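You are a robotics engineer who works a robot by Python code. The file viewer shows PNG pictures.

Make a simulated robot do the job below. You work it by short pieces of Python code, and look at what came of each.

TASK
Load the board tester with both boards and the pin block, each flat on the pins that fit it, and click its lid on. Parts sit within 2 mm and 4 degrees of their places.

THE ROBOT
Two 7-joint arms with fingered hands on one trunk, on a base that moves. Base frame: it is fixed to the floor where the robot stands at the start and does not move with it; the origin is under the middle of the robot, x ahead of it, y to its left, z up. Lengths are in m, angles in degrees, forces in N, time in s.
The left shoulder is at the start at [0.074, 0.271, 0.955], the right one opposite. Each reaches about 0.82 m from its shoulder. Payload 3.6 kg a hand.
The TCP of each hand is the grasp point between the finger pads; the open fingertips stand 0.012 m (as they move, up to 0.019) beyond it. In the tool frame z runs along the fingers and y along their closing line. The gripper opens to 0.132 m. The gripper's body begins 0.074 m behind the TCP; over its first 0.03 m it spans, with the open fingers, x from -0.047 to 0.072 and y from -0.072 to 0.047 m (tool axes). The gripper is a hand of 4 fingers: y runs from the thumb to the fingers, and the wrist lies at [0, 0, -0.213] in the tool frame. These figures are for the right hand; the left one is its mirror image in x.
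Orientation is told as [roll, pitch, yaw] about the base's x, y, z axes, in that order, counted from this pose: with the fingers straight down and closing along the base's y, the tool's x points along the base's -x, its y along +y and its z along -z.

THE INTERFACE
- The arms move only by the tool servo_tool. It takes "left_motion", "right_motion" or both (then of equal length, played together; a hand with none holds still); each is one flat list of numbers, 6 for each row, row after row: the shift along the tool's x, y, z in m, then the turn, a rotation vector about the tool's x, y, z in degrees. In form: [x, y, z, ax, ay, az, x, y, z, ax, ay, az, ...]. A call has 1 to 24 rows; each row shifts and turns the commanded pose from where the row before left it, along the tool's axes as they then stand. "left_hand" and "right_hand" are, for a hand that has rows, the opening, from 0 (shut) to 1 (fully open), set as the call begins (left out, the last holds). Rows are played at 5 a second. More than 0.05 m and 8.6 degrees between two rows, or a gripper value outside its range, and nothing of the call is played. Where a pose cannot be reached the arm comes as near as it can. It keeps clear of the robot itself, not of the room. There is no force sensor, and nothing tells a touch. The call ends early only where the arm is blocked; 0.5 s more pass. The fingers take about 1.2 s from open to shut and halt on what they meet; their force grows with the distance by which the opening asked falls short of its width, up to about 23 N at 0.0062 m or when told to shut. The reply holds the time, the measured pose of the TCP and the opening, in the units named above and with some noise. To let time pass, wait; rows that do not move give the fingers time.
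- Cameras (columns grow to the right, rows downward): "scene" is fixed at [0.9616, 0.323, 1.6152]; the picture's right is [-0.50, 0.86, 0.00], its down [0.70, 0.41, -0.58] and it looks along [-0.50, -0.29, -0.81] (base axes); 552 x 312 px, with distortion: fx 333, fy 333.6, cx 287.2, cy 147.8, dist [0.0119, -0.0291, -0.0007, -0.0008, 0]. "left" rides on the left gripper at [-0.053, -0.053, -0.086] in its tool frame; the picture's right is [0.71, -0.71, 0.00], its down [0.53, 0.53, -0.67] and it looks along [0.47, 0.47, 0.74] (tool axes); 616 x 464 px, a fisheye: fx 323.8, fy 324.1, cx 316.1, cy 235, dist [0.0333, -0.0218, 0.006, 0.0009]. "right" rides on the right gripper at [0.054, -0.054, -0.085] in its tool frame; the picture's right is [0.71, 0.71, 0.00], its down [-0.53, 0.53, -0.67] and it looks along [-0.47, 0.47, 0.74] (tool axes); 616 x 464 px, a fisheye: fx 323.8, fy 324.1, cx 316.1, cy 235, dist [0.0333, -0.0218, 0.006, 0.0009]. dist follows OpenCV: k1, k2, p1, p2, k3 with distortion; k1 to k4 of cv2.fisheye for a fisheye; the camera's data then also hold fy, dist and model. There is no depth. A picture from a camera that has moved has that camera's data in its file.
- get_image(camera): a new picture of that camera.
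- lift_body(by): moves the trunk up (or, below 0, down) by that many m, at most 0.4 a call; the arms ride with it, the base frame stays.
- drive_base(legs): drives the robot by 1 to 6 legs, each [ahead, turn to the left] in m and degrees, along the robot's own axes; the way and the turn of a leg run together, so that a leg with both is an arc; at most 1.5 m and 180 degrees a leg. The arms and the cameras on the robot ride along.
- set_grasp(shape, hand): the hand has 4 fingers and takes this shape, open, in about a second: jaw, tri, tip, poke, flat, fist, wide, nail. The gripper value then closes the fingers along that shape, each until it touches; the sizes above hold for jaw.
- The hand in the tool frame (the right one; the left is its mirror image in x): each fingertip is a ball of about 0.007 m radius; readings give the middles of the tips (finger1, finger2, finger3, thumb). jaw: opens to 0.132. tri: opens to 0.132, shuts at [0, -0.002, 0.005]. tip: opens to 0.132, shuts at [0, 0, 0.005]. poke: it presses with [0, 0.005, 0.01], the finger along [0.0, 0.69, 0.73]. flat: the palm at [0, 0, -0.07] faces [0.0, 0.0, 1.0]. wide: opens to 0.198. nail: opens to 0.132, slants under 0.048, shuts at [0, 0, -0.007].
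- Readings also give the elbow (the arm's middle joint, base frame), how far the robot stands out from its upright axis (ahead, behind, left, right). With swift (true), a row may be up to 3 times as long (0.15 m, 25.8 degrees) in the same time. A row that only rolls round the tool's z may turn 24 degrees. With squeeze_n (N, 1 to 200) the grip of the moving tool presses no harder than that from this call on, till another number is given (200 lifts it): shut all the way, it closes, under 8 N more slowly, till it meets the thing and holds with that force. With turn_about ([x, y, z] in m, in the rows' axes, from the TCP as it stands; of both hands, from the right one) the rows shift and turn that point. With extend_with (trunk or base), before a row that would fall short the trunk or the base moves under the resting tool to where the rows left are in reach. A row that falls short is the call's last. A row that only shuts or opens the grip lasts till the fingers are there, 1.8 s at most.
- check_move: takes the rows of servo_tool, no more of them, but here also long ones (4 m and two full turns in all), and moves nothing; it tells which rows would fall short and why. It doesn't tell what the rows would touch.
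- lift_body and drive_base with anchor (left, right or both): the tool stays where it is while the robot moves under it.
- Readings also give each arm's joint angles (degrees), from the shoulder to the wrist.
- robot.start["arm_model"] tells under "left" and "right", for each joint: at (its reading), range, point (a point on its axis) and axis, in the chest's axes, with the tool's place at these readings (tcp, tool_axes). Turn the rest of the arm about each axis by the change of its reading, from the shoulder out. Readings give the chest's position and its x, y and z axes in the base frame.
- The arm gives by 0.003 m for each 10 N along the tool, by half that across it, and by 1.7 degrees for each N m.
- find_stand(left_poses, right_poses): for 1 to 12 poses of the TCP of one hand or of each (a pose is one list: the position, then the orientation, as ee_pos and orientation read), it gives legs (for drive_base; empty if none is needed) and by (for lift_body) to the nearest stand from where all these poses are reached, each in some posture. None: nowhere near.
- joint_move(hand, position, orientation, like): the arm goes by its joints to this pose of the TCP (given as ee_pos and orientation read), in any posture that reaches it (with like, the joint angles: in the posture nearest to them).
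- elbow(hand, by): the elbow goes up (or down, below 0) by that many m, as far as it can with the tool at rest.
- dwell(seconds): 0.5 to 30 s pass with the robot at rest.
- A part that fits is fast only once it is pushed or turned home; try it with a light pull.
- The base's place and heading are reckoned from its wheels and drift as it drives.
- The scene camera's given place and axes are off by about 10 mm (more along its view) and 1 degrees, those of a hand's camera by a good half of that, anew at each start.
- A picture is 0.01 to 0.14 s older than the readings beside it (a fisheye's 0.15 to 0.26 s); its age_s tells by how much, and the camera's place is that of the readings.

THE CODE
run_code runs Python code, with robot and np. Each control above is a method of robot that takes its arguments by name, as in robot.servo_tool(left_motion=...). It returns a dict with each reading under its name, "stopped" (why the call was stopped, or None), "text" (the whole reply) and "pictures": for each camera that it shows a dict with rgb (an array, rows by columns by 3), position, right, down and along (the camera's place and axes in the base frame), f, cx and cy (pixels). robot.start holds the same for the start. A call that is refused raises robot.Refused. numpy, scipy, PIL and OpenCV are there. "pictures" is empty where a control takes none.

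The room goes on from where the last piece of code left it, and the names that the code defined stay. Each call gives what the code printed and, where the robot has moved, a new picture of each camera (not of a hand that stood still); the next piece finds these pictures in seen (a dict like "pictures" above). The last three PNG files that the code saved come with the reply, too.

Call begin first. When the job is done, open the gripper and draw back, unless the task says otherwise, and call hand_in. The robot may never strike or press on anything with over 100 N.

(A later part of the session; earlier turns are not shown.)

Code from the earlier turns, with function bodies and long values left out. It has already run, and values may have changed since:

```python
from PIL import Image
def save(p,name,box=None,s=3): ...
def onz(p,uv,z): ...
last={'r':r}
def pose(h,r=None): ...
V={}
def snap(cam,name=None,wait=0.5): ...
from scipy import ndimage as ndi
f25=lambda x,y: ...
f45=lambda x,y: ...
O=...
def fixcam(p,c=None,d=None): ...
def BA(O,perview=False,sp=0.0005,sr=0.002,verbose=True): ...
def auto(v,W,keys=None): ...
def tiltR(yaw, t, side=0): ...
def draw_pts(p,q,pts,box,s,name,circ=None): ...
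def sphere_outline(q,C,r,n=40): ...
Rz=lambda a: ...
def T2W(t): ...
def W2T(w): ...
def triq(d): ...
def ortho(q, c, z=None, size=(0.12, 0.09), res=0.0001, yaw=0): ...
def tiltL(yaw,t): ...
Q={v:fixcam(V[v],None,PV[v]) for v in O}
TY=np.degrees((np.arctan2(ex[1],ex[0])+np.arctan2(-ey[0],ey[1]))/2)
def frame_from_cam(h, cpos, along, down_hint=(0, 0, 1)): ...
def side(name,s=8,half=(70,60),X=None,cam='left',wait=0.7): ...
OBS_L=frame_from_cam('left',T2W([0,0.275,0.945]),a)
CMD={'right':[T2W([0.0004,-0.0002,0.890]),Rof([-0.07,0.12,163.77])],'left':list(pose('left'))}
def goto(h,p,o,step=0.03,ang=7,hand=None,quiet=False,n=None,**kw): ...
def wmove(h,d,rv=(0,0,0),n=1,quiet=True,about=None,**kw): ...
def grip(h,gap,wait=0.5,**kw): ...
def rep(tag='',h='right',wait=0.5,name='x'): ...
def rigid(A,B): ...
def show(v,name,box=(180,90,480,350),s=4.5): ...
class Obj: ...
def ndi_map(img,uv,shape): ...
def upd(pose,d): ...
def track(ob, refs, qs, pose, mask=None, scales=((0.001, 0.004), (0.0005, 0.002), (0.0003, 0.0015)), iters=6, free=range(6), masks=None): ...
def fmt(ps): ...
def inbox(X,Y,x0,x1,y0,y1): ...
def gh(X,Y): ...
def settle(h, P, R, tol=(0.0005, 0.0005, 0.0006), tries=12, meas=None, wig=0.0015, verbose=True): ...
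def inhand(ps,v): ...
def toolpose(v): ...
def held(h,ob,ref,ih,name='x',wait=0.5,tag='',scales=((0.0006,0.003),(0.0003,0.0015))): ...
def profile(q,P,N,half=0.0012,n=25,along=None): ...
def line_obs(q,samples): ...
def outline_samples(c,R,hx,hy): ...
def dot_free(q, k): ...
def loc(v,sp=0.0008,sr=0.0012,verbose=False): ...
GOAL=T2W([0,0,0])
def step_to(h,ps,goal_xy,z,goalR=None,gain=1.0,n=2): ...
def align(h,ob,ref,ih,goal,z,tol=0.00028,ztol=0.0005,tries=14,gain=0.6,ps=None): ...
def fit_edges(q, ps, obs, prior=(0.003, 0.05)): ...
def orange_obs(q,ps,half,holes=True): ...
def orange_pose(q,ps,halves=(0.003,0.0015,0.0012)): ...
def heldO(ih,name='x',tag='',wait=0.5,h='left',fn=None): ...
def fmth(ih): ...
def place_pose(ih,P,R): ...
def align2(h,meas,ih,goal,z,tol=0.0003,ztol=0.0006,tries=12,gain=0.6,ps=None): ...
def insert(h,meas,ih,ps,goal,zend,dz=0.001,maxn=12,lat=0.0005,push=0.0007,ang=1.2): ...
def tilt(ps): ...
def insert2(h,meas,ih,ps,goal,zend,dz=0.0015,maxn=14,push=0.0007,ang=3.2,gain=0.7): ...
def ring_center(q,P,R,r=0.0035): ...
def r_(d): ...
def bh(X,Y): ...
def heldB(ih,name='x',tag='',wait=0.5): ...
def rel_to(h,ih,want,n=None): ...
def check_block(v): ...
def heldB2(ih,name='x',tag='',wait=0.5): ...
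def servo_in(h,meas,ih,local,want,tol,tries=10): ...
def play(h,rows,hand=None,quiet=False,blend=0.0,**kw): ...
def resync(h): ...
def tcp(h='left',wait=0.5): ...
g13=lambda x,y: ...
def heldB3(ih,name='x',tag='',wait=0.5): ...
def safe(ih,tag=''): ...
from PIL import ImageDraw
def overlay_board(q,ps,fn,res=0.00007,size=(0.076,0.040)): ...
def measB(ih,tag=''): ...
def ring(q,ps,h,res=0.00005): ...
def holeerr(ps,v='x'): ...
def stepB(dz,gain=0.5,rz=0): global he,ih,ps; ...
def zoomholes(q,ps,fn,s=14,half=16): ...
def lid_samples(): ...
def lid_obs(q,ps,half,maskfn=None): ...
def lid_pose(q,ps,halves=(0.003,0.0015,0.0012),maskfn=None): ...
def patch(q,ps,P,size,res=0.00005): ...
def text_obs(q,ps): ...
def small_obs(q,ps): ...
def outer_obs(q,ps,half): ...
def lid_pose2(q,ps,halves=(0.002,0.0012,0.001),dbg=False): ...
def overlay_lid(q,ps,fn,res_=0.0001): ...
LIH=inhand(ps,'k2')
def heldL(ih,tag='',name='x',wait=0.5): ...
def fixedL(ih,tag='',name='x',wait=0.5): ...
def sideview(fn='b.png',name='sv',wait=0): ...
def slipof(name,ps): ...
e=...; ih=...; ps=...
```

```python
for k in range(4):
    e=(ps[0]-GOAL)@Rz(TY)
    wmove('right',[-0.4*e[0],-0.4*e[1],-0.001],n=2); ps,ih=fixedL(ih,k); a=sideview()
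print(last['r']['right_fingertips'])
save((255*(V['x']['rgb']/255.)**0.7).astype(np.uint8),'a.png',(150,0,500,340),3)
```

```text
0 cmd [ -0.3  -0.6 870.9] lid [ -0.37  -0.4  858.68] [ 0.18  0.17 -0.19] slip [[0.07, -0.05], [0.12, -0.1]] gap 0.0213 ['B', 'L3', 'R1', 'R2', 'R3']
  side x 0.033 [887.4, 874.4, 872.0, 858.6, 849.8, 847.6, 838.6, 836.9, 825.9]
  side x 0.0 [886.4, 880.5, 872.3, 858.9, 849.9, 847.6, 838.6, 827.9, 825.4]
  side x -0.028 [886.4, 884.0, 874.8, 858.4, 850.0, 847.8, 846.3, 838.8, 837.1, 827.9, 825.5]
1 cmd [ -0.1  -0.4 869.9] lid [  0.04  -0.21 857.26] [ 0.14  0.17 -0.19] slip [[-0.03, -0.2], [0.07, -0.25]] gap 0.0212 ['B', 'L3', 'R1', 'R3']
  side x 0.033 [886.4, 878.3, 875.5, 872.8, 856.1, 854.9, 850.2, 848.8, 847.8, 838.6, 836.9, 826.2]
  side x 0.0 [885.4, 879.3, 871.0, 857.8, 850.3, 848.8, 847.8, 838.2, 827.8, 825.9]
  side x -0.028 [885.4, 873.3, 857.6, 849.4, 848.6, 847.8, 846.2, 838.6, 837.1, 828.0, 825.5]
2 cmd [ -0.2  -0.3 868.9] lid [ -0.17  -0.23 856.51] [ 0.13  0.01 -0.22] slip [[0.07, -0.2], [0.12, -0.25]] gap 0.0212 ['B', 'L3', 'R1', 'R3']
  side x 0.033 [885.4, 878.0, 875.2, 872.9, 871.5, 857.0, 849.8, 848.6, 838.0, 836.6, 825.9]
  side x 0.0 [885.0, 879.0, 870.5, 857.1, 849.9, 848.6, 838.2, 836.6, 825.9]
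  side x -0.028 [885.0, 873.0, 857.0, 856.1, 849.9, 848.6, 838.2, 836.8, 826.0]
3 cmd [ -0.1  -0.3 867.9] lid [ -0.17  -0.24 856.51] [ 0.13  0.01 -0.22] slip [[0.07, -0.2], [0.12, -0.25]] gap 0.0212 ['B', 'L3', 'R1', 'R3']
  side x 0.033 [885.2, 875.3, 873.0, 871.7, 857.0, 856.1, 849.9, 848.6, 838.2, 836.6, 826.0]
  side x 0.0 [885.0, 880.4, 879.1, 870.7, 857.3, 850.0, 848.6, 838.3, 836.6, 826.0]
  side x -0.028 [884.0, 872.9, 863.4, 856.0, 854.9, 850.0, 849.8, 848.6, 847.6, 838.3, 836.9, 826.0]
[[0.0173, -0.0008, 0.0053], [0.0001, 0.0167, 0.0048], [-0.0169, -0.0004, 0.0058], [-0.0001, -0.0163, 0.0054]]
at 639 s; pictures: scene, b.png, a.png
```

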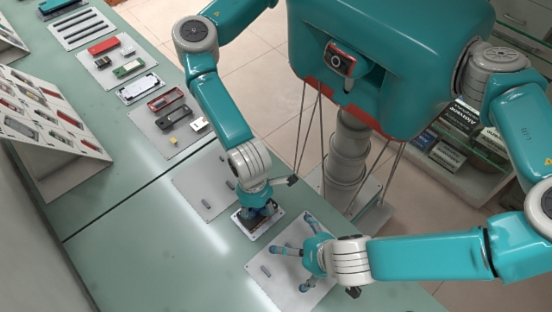

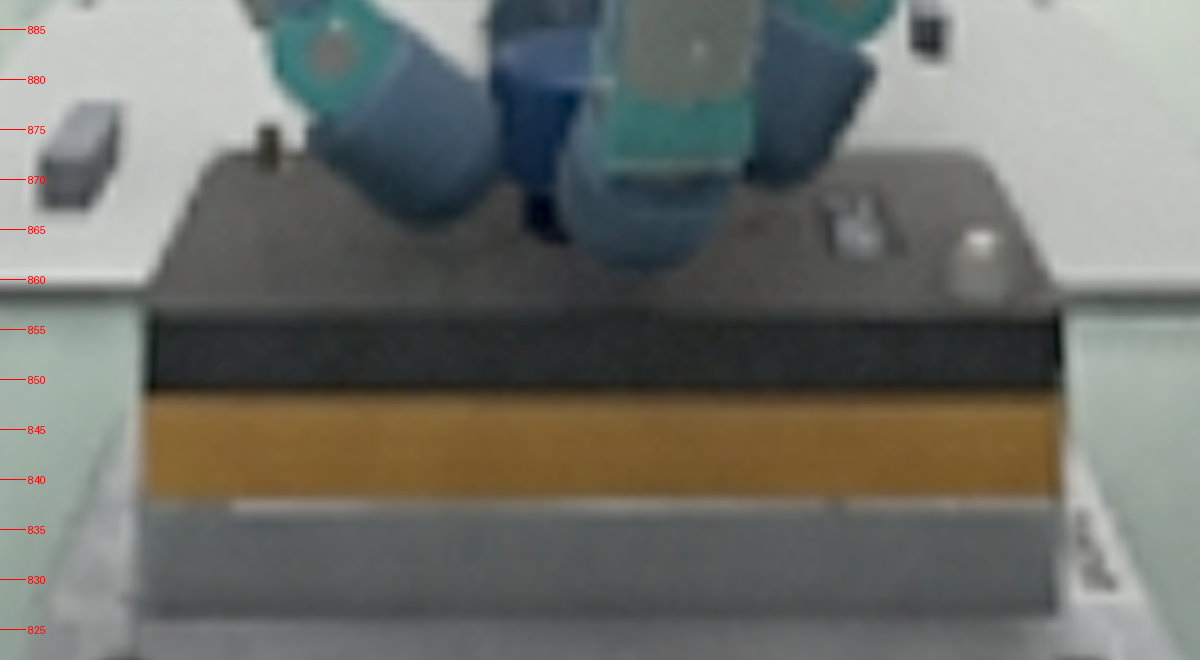

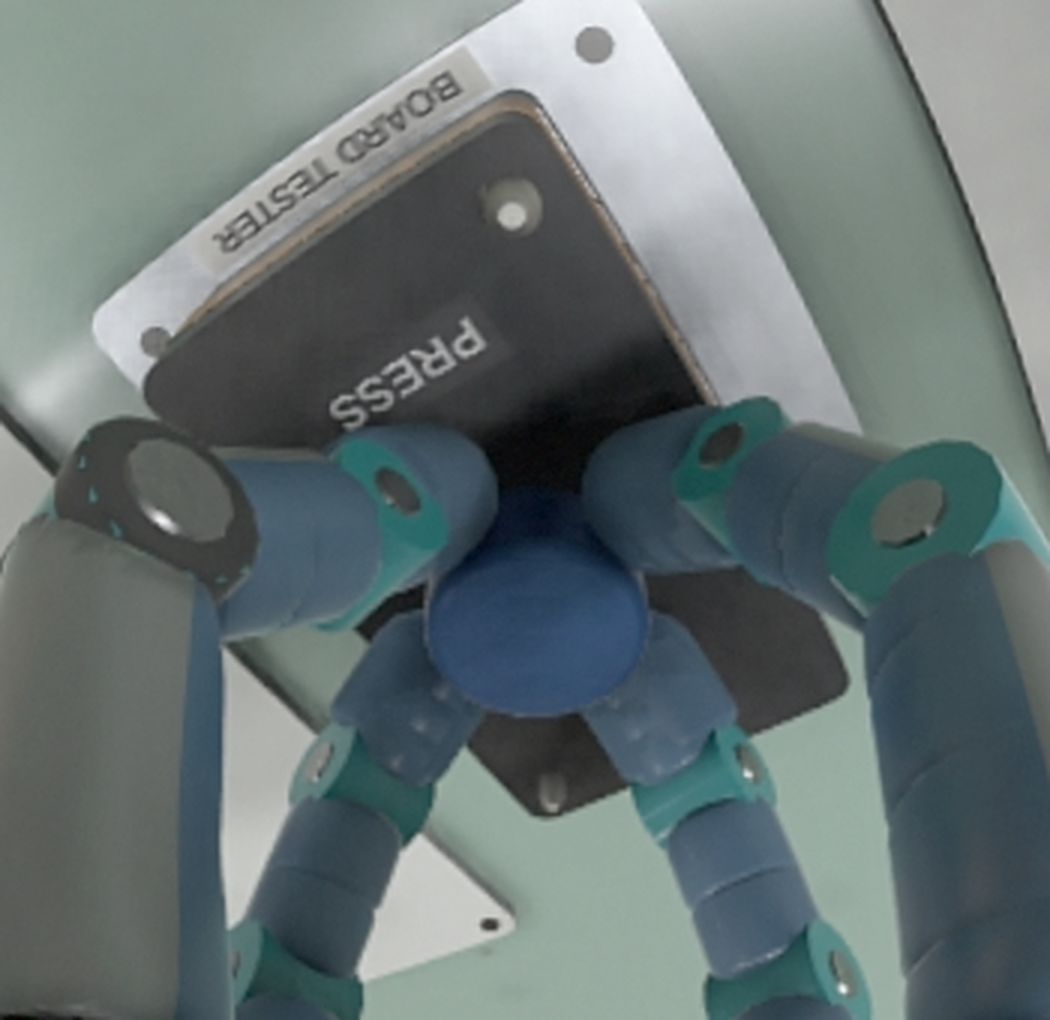

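```python
V['pre']=V['x']; loc('pre'); V['svpre']=V['sv']; loc('svpre')
for k in range(4):
    wmove('right',[0,0,-0.0015],n=2); ps,ih=fixedL(ih,k); a=sideview(); print('   tcp',(W2T(pose('right')[0])*1000).round(1),last['r']['right_fingertips'])
    if slipof('x',ps)>0.0012 and slipof('x',ps)<1: print('slip'); break
save((255*(V['x']['rgb']/255.)**0.7).astype(np.uint8),'a.png',(150,0,500,340),3)
```

```text
0 cmd [ -0.1  -0.3 866.4] lid [ -0.07   0.06 856.06] [ 0.1  -0.03 -0.21] slip [[0.22, -0.35], [0.27, -0.5]] gap 0.0219 ['B', 'L3', 'R1', 'R3']
  side x 0.033 [886.0, 875.1, 872.9, 856.0, 849.9, 848.4, 847.5, 838.2, 837.2, 836.6, 826.0]
  side x 0.0 [885.0, 879.0, 869.5, 856.1, 850.0, 849.8, 848.6, 847.6, 838.3, 836.6, 825.9]
  side x -0.028 [884.0, 872.9, 866.1, 863.2, 862.5, 856.0, 854.8, 850.1, 848.4, 847.5, 845.9, 838.3, 836.9, 825.9]
   tcp [ -0.4   0.3 869.7] [[0.0173, -0.0008, 0.0053], [0.0001, 0.0167, 0.0048], [-0.0169, -0.0004, 0.0058], [-0.0001, -0.0163, 0.0054]]
1 cmd [ -0.1  -0.3 864.9] lid [  0.08   0.18 856.23] [ 0.13  0.1  -0.18] slip [[0.17, -0.55], [0.22, -0.75]] gap 0.0224 ['B', 'L3', 'R1', 'R2', 'R3']
  side x 0.033 [885.0, 875.0, 872.8, 855.9, 854.8, 849.9, 847.3, 838.3, 836.6, 826.0]
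  side x 0.0 [885.0, 878.0, 869.5, 862.4, 856.0, 847.5, 845.9, 838.5, 836.6, 825.6]
  side x -0.028 [885.0, 884.2, 883.2, 881.0, 872.4, 862.3, 856.0, 854.9, 847.6, 846.0, 838.5, 836.9, 827.9, 825.4, 822.5]
   tcp [ -0.9  -0.5 870.7] [[0.0164, 0.001, 0.0049], [-0.0003, 0.0169, 0.0052], [-0.0169, -0.0004, 0.0058], [-0.0001, -0.0163, 0.0054]]
!! measured-commanded [-1.0008 -0.191   7.2228]
2 cmd [ -0.1  -0.3 863.4] lid [  0.1    0.05 856.02] [ 0.28  0.06 -0.15] slip [[0.17, -0.45], [0.27, -0.65]] gap 0.0225 ['B', 'L3', 'R1', 'R2', 'R3']
  side x 0.033 [885.2, 877.2, 872.5, 856.0, 854.8, 850.0, 848.4, 847.5, 845.9, 838.3, 836.8, 826.1]
  side x 0.0 [885.1, 878.0, 869.5, 856.1, 847.6, 838.5, 825.8, 824.9]
  side x -0.028 [885.0, 884.2, 883.2, 881.0, 872.3, 862.5, 856.1, 854.9, 850.1, 847.6, 846.1, 838.6, 837.0, 827.9, 825.4]
   tcp [ -1.   -0.7 870.6] [[0.0167, -0.0004, 0.0051], [-0.0003, 0.0169, 0.0052], [-0.0169, -0.0004, 0.0058], [-0.0001, -0.0163, 0.0054]]
!! measured-commanded [-1.0008 -0.091   8.5228]
3 cmd [ -0.1  -0.3 861.9] lid [  0.06   0.09 855.88] [ 0.24 -0.03 -0.19] slip [[0.32, -0.65], [0.37, -0.85]] gap 0.0219 ['B', 'L3', 'R1', 'R2', 'R3']
  side x 0.033 [885.0, 884.1, 874.2, 872.5, 856.0, 854.9, 847.5, 846.0, 838.5, 836.9, 825.9]
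  side x 0.0 [885.2, 878.2, 869.3, 856.2, 847.6, 846.2, 838.6, 827.8, 825.4]
  side x -0.028 [883.4, 881.0, 872.5, 862.5, 856.1, 855.0, 849.4, 847.6, 846.2, 838.6, 837.1, 827.9, 825.5]
   tcp [ -1.   -0.6 870.4] [[0.0167, -0.0004, 0.0051], [-0.0003, 0.0169, 0.0052], [-0.0169, -0.0004, 0.0058], [-0.0002, -0.0168, 0.0044]]
at 644 s; pictures: scene, b.png, a.png
```

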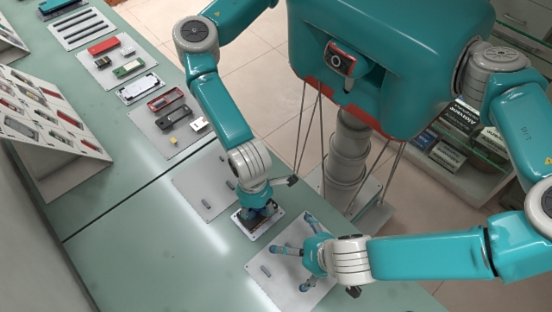

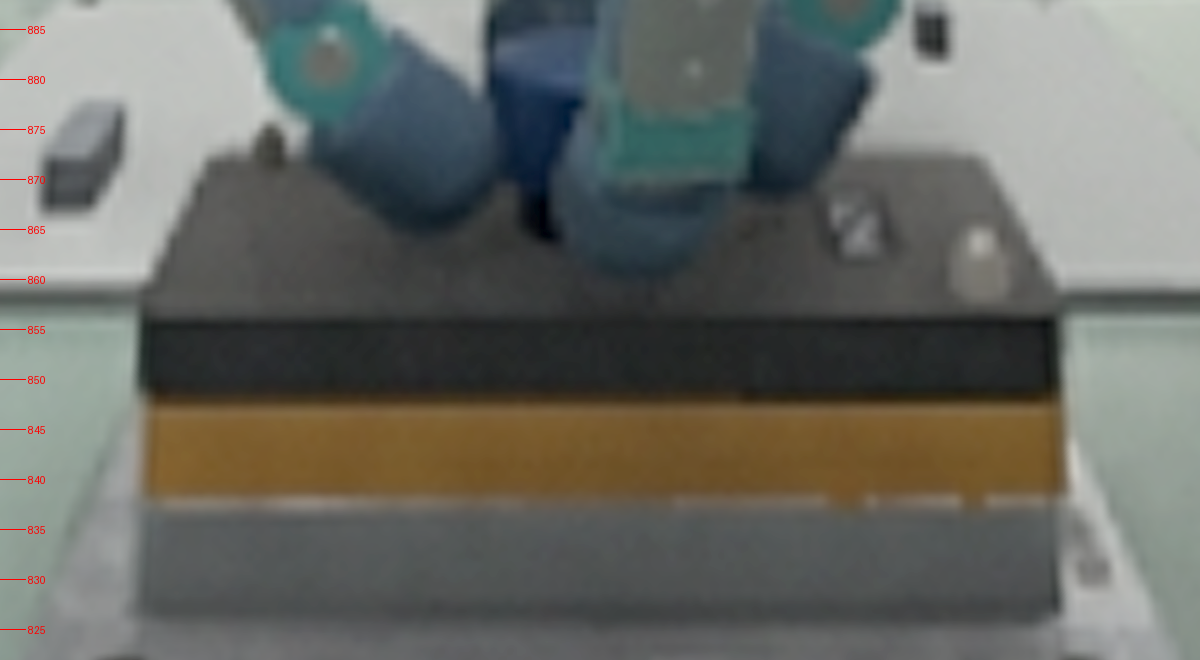

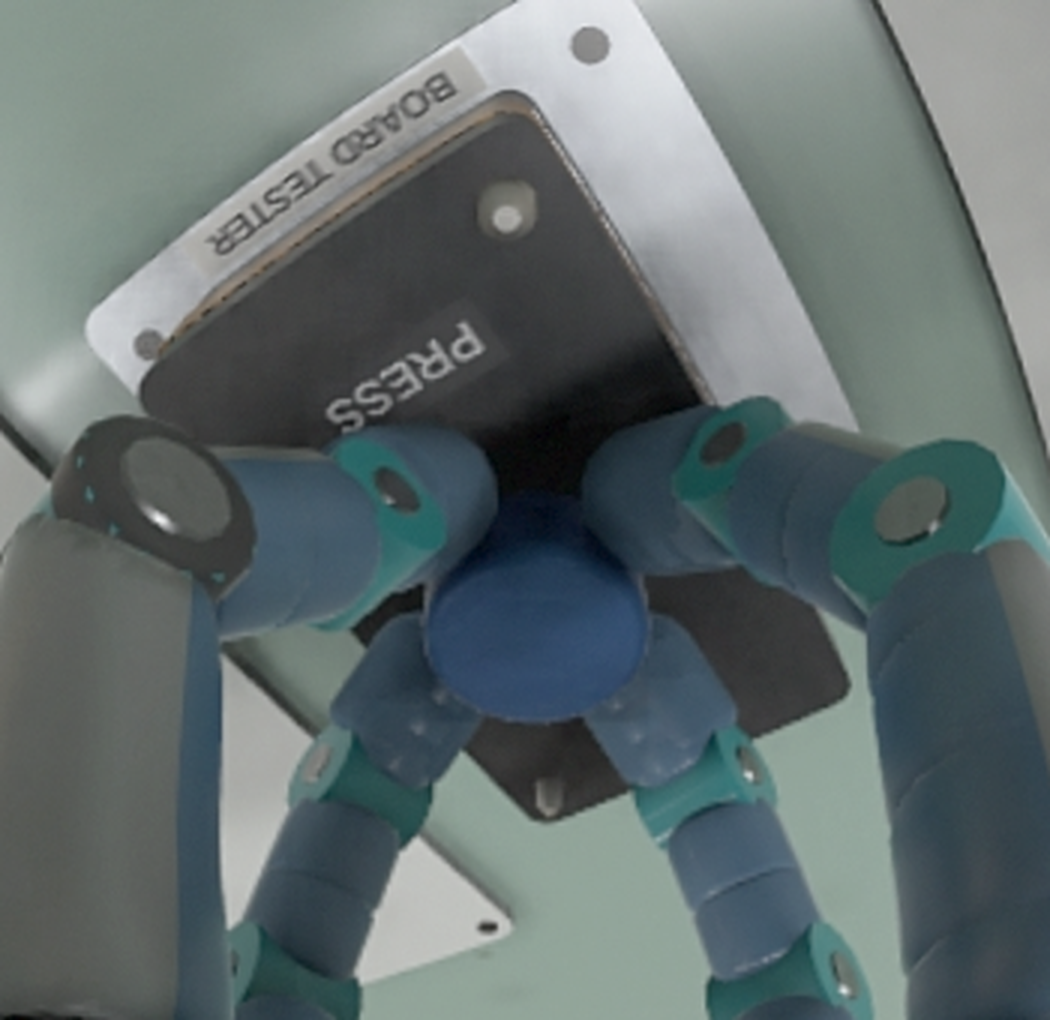

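```python
wmove('right',[0,0,0.007],n=5); ps,ih=fixedL(ih,'neutral'); a=sideview(); V['n0']=V['x']; loc('n0')
for k in range(3):
    wmove('right',[0,0,0.0011],n=2); ps,ih=fixedL(ih,k); a=sideview(); print('   tcp',(W2T(pose('right')[0])*1000).round(1))
    if ps[0][2]>0.8582: break
save((255*(V['x']['rgb']/255.)**0.7).astype(np.uint8),'a.png',(150,0,500,340),3)
```

```text
neutral cmd [ -0.1  -0.3 868.9] lid [  0.03  -0.12 856.46] [ 0.19  0.08 -0.23] slip [[0.17, -0.25], [0.22, -0.35]] gap 0.0216 ['B', 'L3', 'R1', 'R3']
  side x 0.033 [885.9, 878.1, 875.3, 873.0, 857.1, 856.2, 849.9, 848.6, 838.3, 836.8, 826.0]
  side x 0.0 [885.2, 879.2, 869.8, 857.2, 850.1, 849.9, 848.8, 838.5, 836.6, 826.0]
  side x -0.028 [884.1, 873.0, 863.6, 856.1, 854.9, 850.1, 848.9, 847.8, 838.6, 836.9, 826.0]
0 cmd [ -0.1  -0.3 870. ] lid [ -0.08  -0.1  856.9 ] [ 0.21  0.11 -0.23] slip [[0.12, -0.15], [0.17, -0.2]] gap 0.0209 ['B', 'L3', 'R1', 'R3']
  side x 0.033 [886.0, 878.0, 875.4, 872.9, 856.2, 855.0, 850.2, 848.6, 847.8, 838.6, 837.0, 826.0]
  side x 0.0 [885.4, 879.5, 870.0, 856.4, 847.9, 846.3, 838.8, 837.3, 827.9, 825.5]
  side x -0.028 [884.5, 872.8, 862.8, 856.3, 855.2, 850.4, 847.9, 846.5, 838.9, 837.2, 828.0, 825.5]
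   tcp [ -1.2  -0.3 870.4]
1 cmd [ -0.1  -0.3 871.1] lid [  0.09  -0.09 857.73] [ 0.21  0.34 -0.14] slip [[-0.12, -0.15], [-0.08, -0.2]] gap 0.021 ['B', 'L3', 'R1', 'R2', 'R3']
  side x 0.033 [885.6, 878.3, 875.5, 873.0, 856.1, 854.9, 850.2, 848.6, 847.6, 838.6, 836.9, 825.9]
  side x 0.0 [885.4, 879.5, 871.1, 856.3, 847.8, 846.2, 838.6, 837.3, 827.9, 825.5]
  side x -0.028 [885.4, 884.5, 872.8, 862.9, 856.3, 855.2, 847.9, 846.5, 838.9, 837.3, 828.1, 825.5]
   tcp [ -1.1  -0.1 870.7]
2 cmd [ -0.1  -0.3 872.2] lid [  0.01  -0.08 857.7 ] [ 0.18  0.22 -0.2 ] slip [[-0.17, 0.05], [-0.07, 0.05]] gap 0.0207 ['B', 'L3', 'R1', 'R3']
  side x 0.033 [886.5, 879.1, 878.3, 875.7, 873.0, 856.1, 850.1, 848.6, 847.6, 838.5, 837.5, 836.9, 826.1]
  side x 0.0 [879.5, 871.0, 861.3, 856.2, 848.6, 847.8, 838.6, 836.9, 825.9, 825.2]
  side x -0.028 [885.5, 873.0, 862.8, 856.2, 855.1, 850.4, 848.9, 847.9, 846.2, 838.6, 837.3, 828.1, 825.5]
   tcp [ -0.3   0.2 870.2]
at 651 s; pictures: scene, b.png, a.png
```

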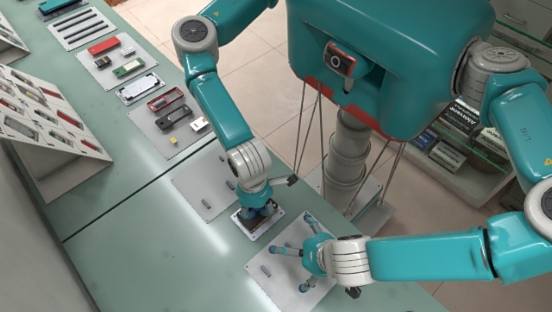

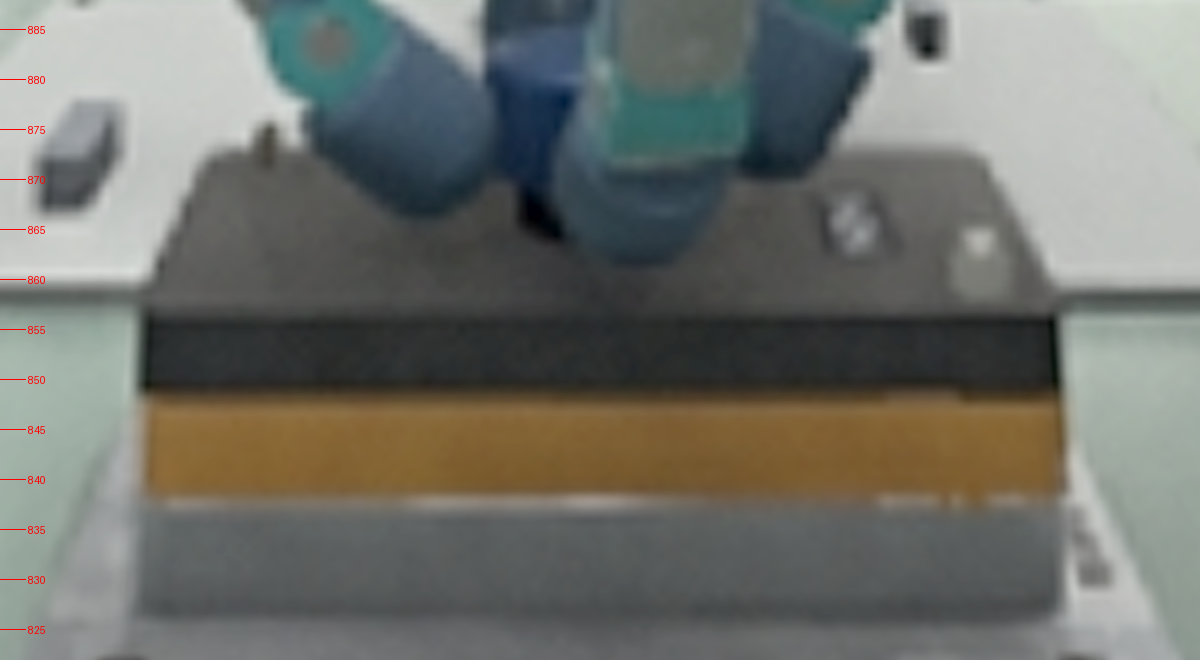

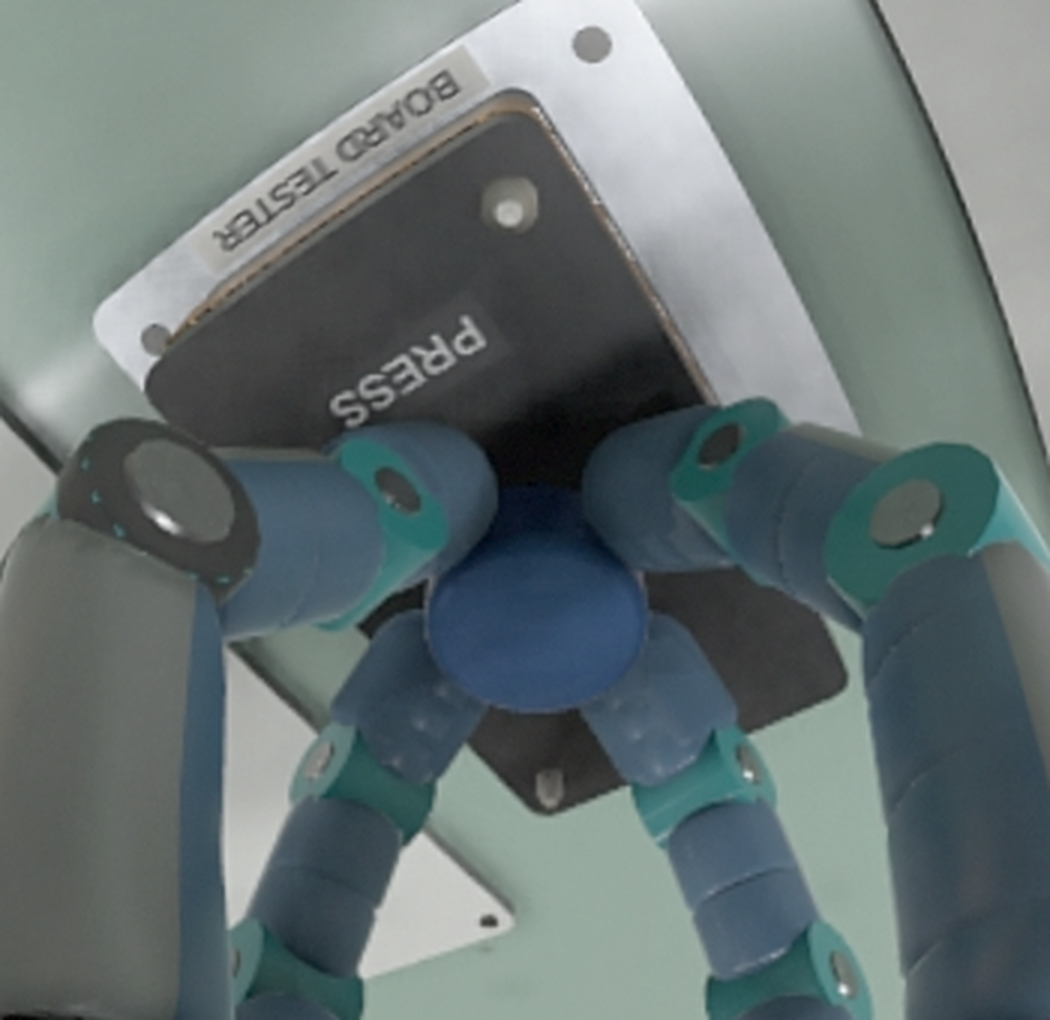

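```python
wmove('right',[0,0,-0.0032],n=3); wmove('right',[0,0,-0.006],n=4); robot.dwell(seconds=0.8)
wmove('right',[0,0,0.006],n=4); ps,ih=fixedL(ih,'neutral')
grip('right',0.05,wait=1.0)
wmove('right',[0,0,0.012],n=3); wmove('right',[0,0,0.025],n=3)
grip('right',0.132,wait=1.0)
snap('right','f0'); loc('f0',verbose=True)
LF=(GOAL+[0,0,0.8563],Rz(TY))
ob=text_obs(Q['f0'],LF); print([((onz(Q['f0'],o[2],0.8563)[0]-LF[0])@LF[1]-o[0])[:2]*1000 for o in ob[::8]])
a=sideview()
overlay_lid(Q['f0'],LF,'c.png')
save((255*(V['f0']['rgb']/255.)**0.7).astype(np.uint8),'a.png',(200,0,450,240),4)
```

```text
!! measured-commanded [-1.7008 -0.391   6.3228]
neutral cmd [ -0.1  -0.3 869. ] lid [  0.06   0.12 856.92] [ 0.18  0.23 -0.21] slip [[0.02, -0.45], [0.12, -0.55]] gap 0.0211 ['B', 'L3', 'R1', 'R2', 'R3']
gap 0.0492 [[0.0325, 0.0004, 0.0048], [0.0001, 0.0315, 0.0057], [-0.0326, -0.0006, 0.0058], [0.0003, -0.0323, 0.0056]]
gap 0.1321 [[0.0728, -0.0008, 0.0045], [-0.0001, 0.0731, 0.0052], [-0.0723, 0.0006, 0.005], [-0.0005, -0.0717, 0.006]]
f0 ['B', 'D', 'R1', 'R3'] lines 0 d [ 0.68  1.   -0.84] [ 0.05 -0.05 -0.04] res [ 0.1  0.1 -0.4  0.1 -0.1 -1.1  0.7  0.4]
[array([ 0.275, -0.25 ]), array([ 0.275, -0.4  ])]
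  side x 0.033 [873.0, 856.1, 854.9, 850.2, 848.6, 847.6, 838.6, 836.9, 825.9]
  side x 0.0 [885.4, 879.3, 878.5, 868.5, 866.4, 864.0, 856.3, 847.8, 838.6, 827.9, 825.4]
  side x -0.028 [887.0, 872.9, 862.6, 856.3, 855.2, 850.3, 847.9, 846.3, 838.8, 837.2, 828.1, 825.6]
at 662 s; pictures: scene, right, b.png, c.png, a.png
```

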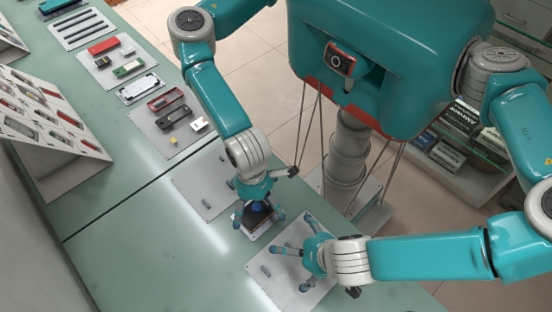

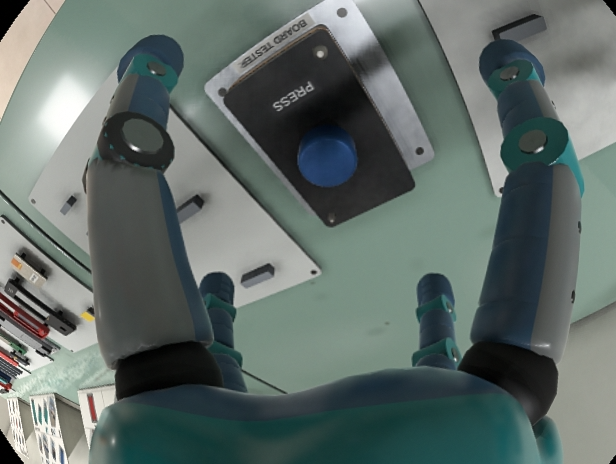

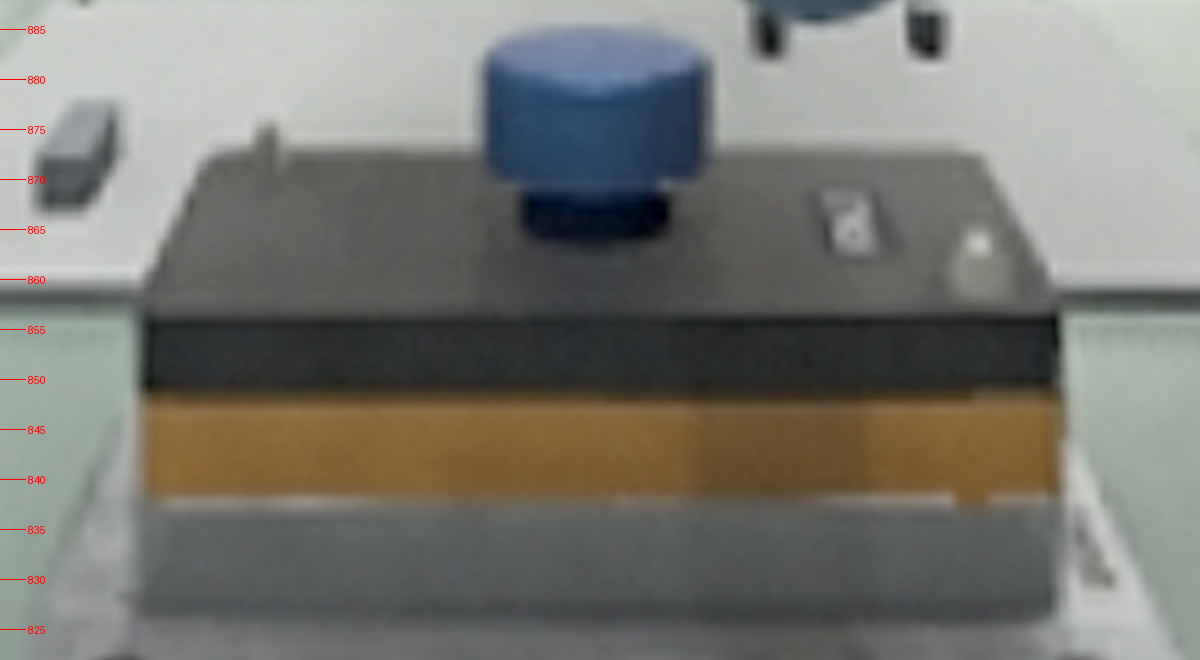

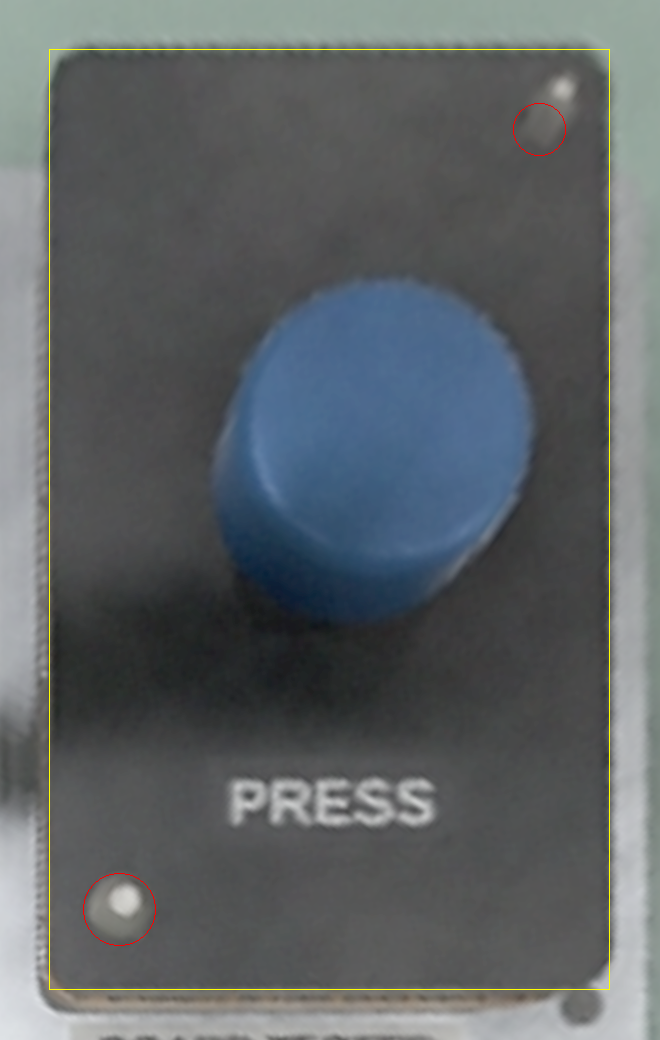

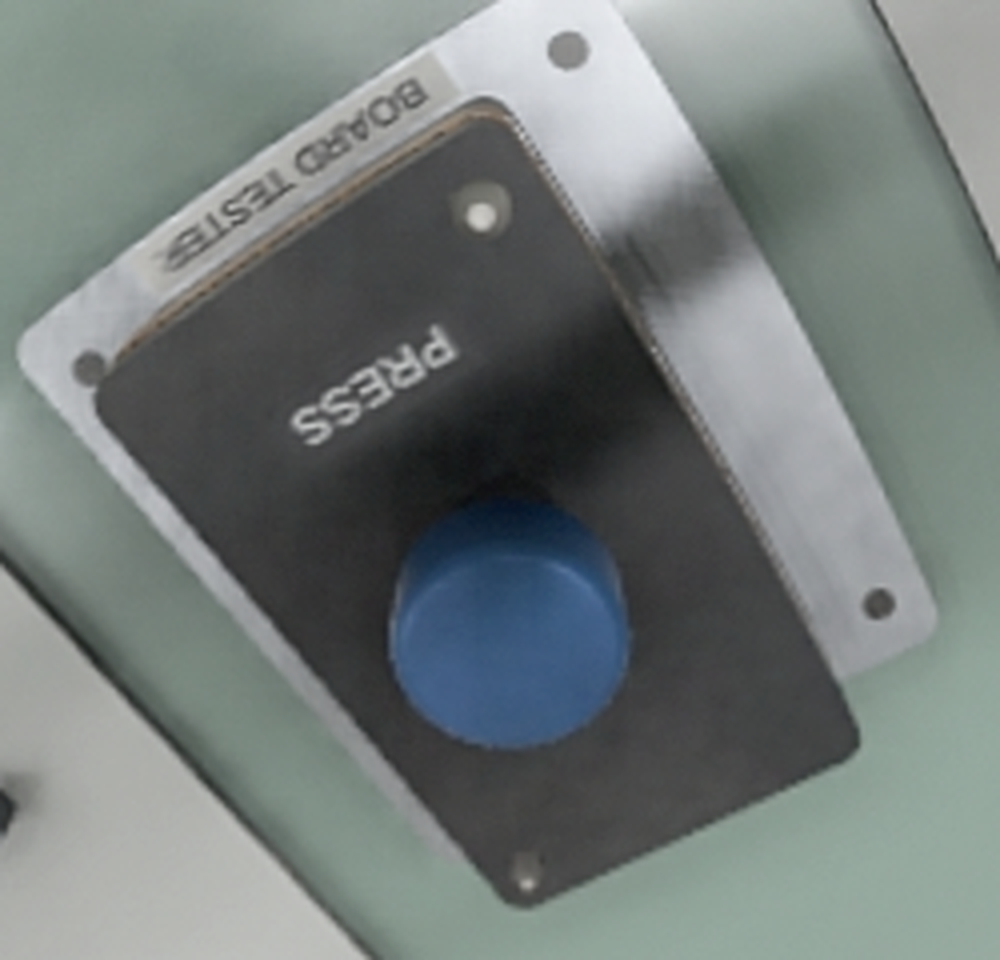

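```python
goto('right',T2W([0,0,0.98]),[0,0,266],quiet=True)
goto('right',T2W([-0.05,-0.20,1.0]),[0,0,200])
goto('left',T2W([-0.003,0.17,0.96]),OBS_L[1],quiet=True)
goto('left',T2W([-0.05,0.24,1.0]),[0,0,90])
last['r']=robot.dwell(seconds=2)
snap('scene','end',0)
s0=robot.start['pictures']['scene']['rgb']
save(np.vstack([s0,V['end']['rgb']]),'a.png',None,2)
```

```text
right t 666.2 pos [0.5741, -0.0782, 1.0018] ori [0.2, 0.2, -160.3] gap 0.1321 q [93.4, 57.7, -81.8, 118.4, -80.9, 80.8, -46.1] stop None
left t 668.9 pos [0.6981, 0.3431, 0.9999] ori [0.3, -0.1, 90.1] gap 0.1316 q [117.2, 69.3, -120.2, 118.5, -70.6, 60.1, 72.8] stop None
at 671 s; pictures: scene, right, left, a.png
```

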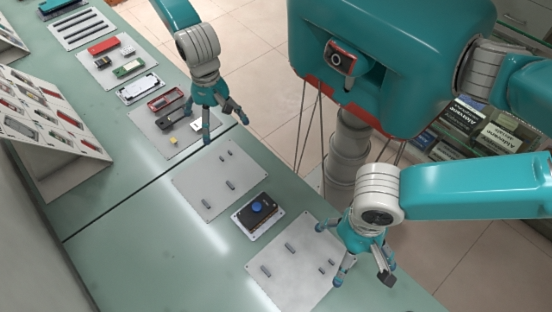

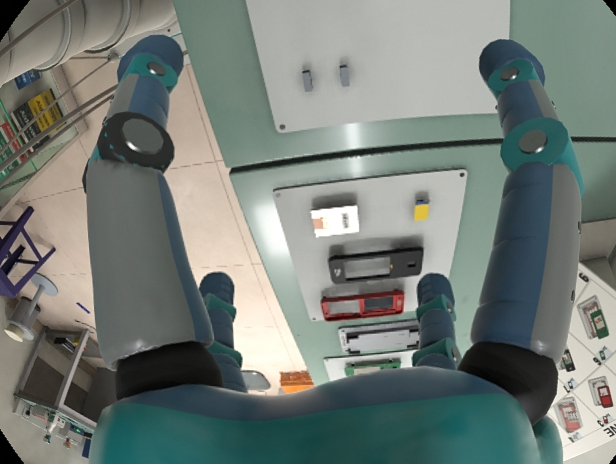

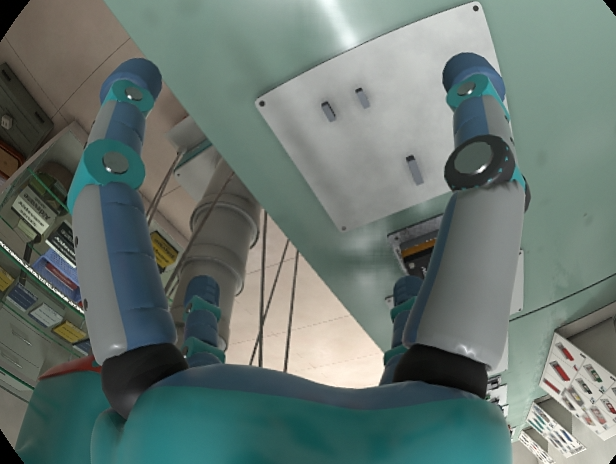

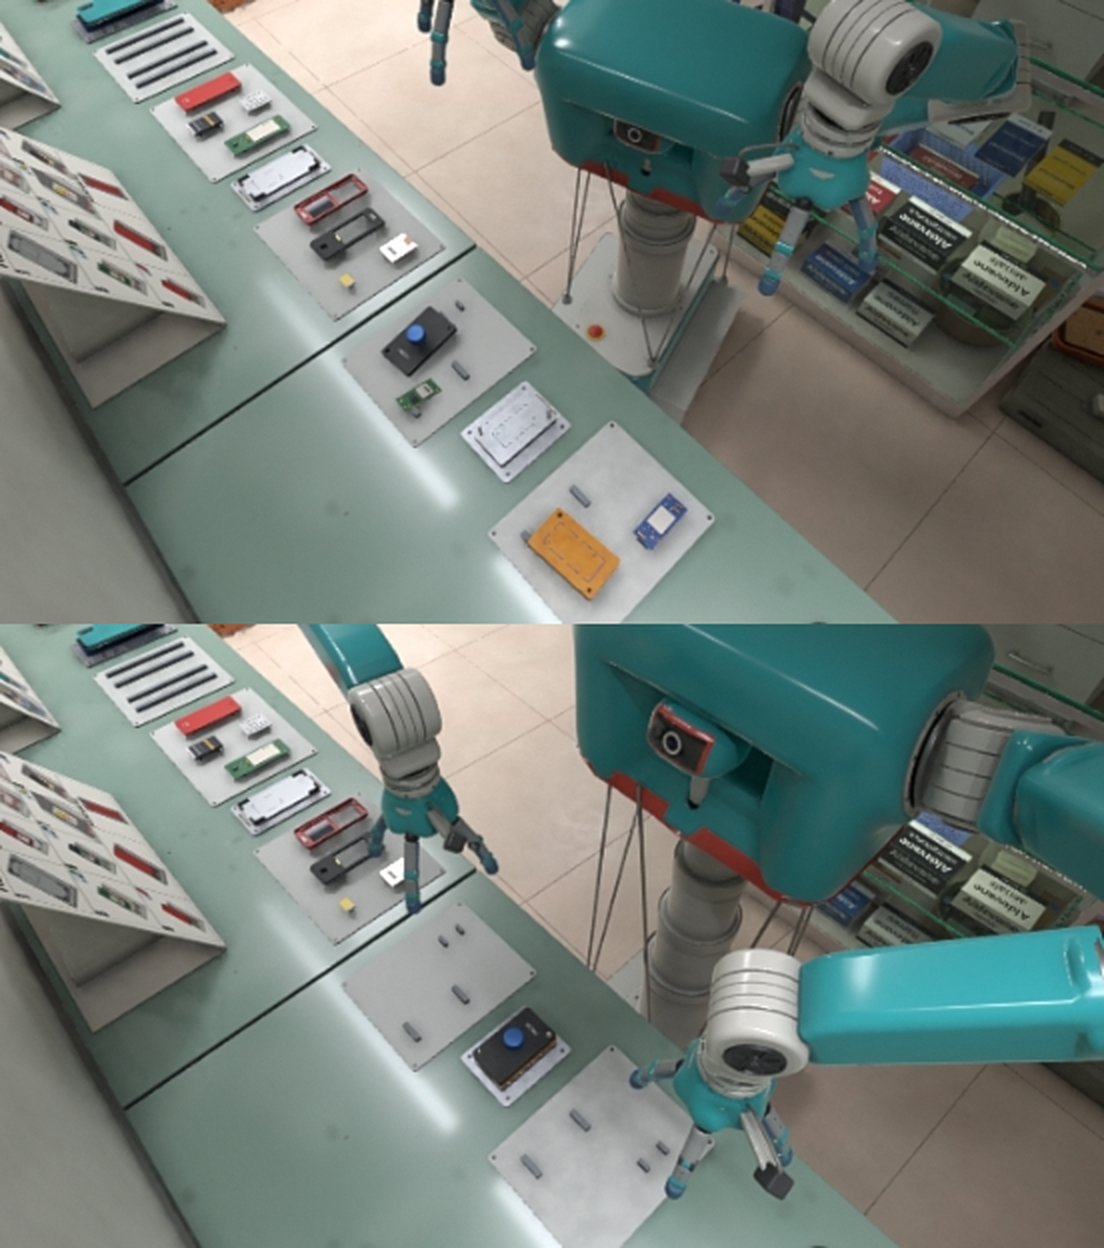

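Request:
hand_in()

```text
Handed in.
```

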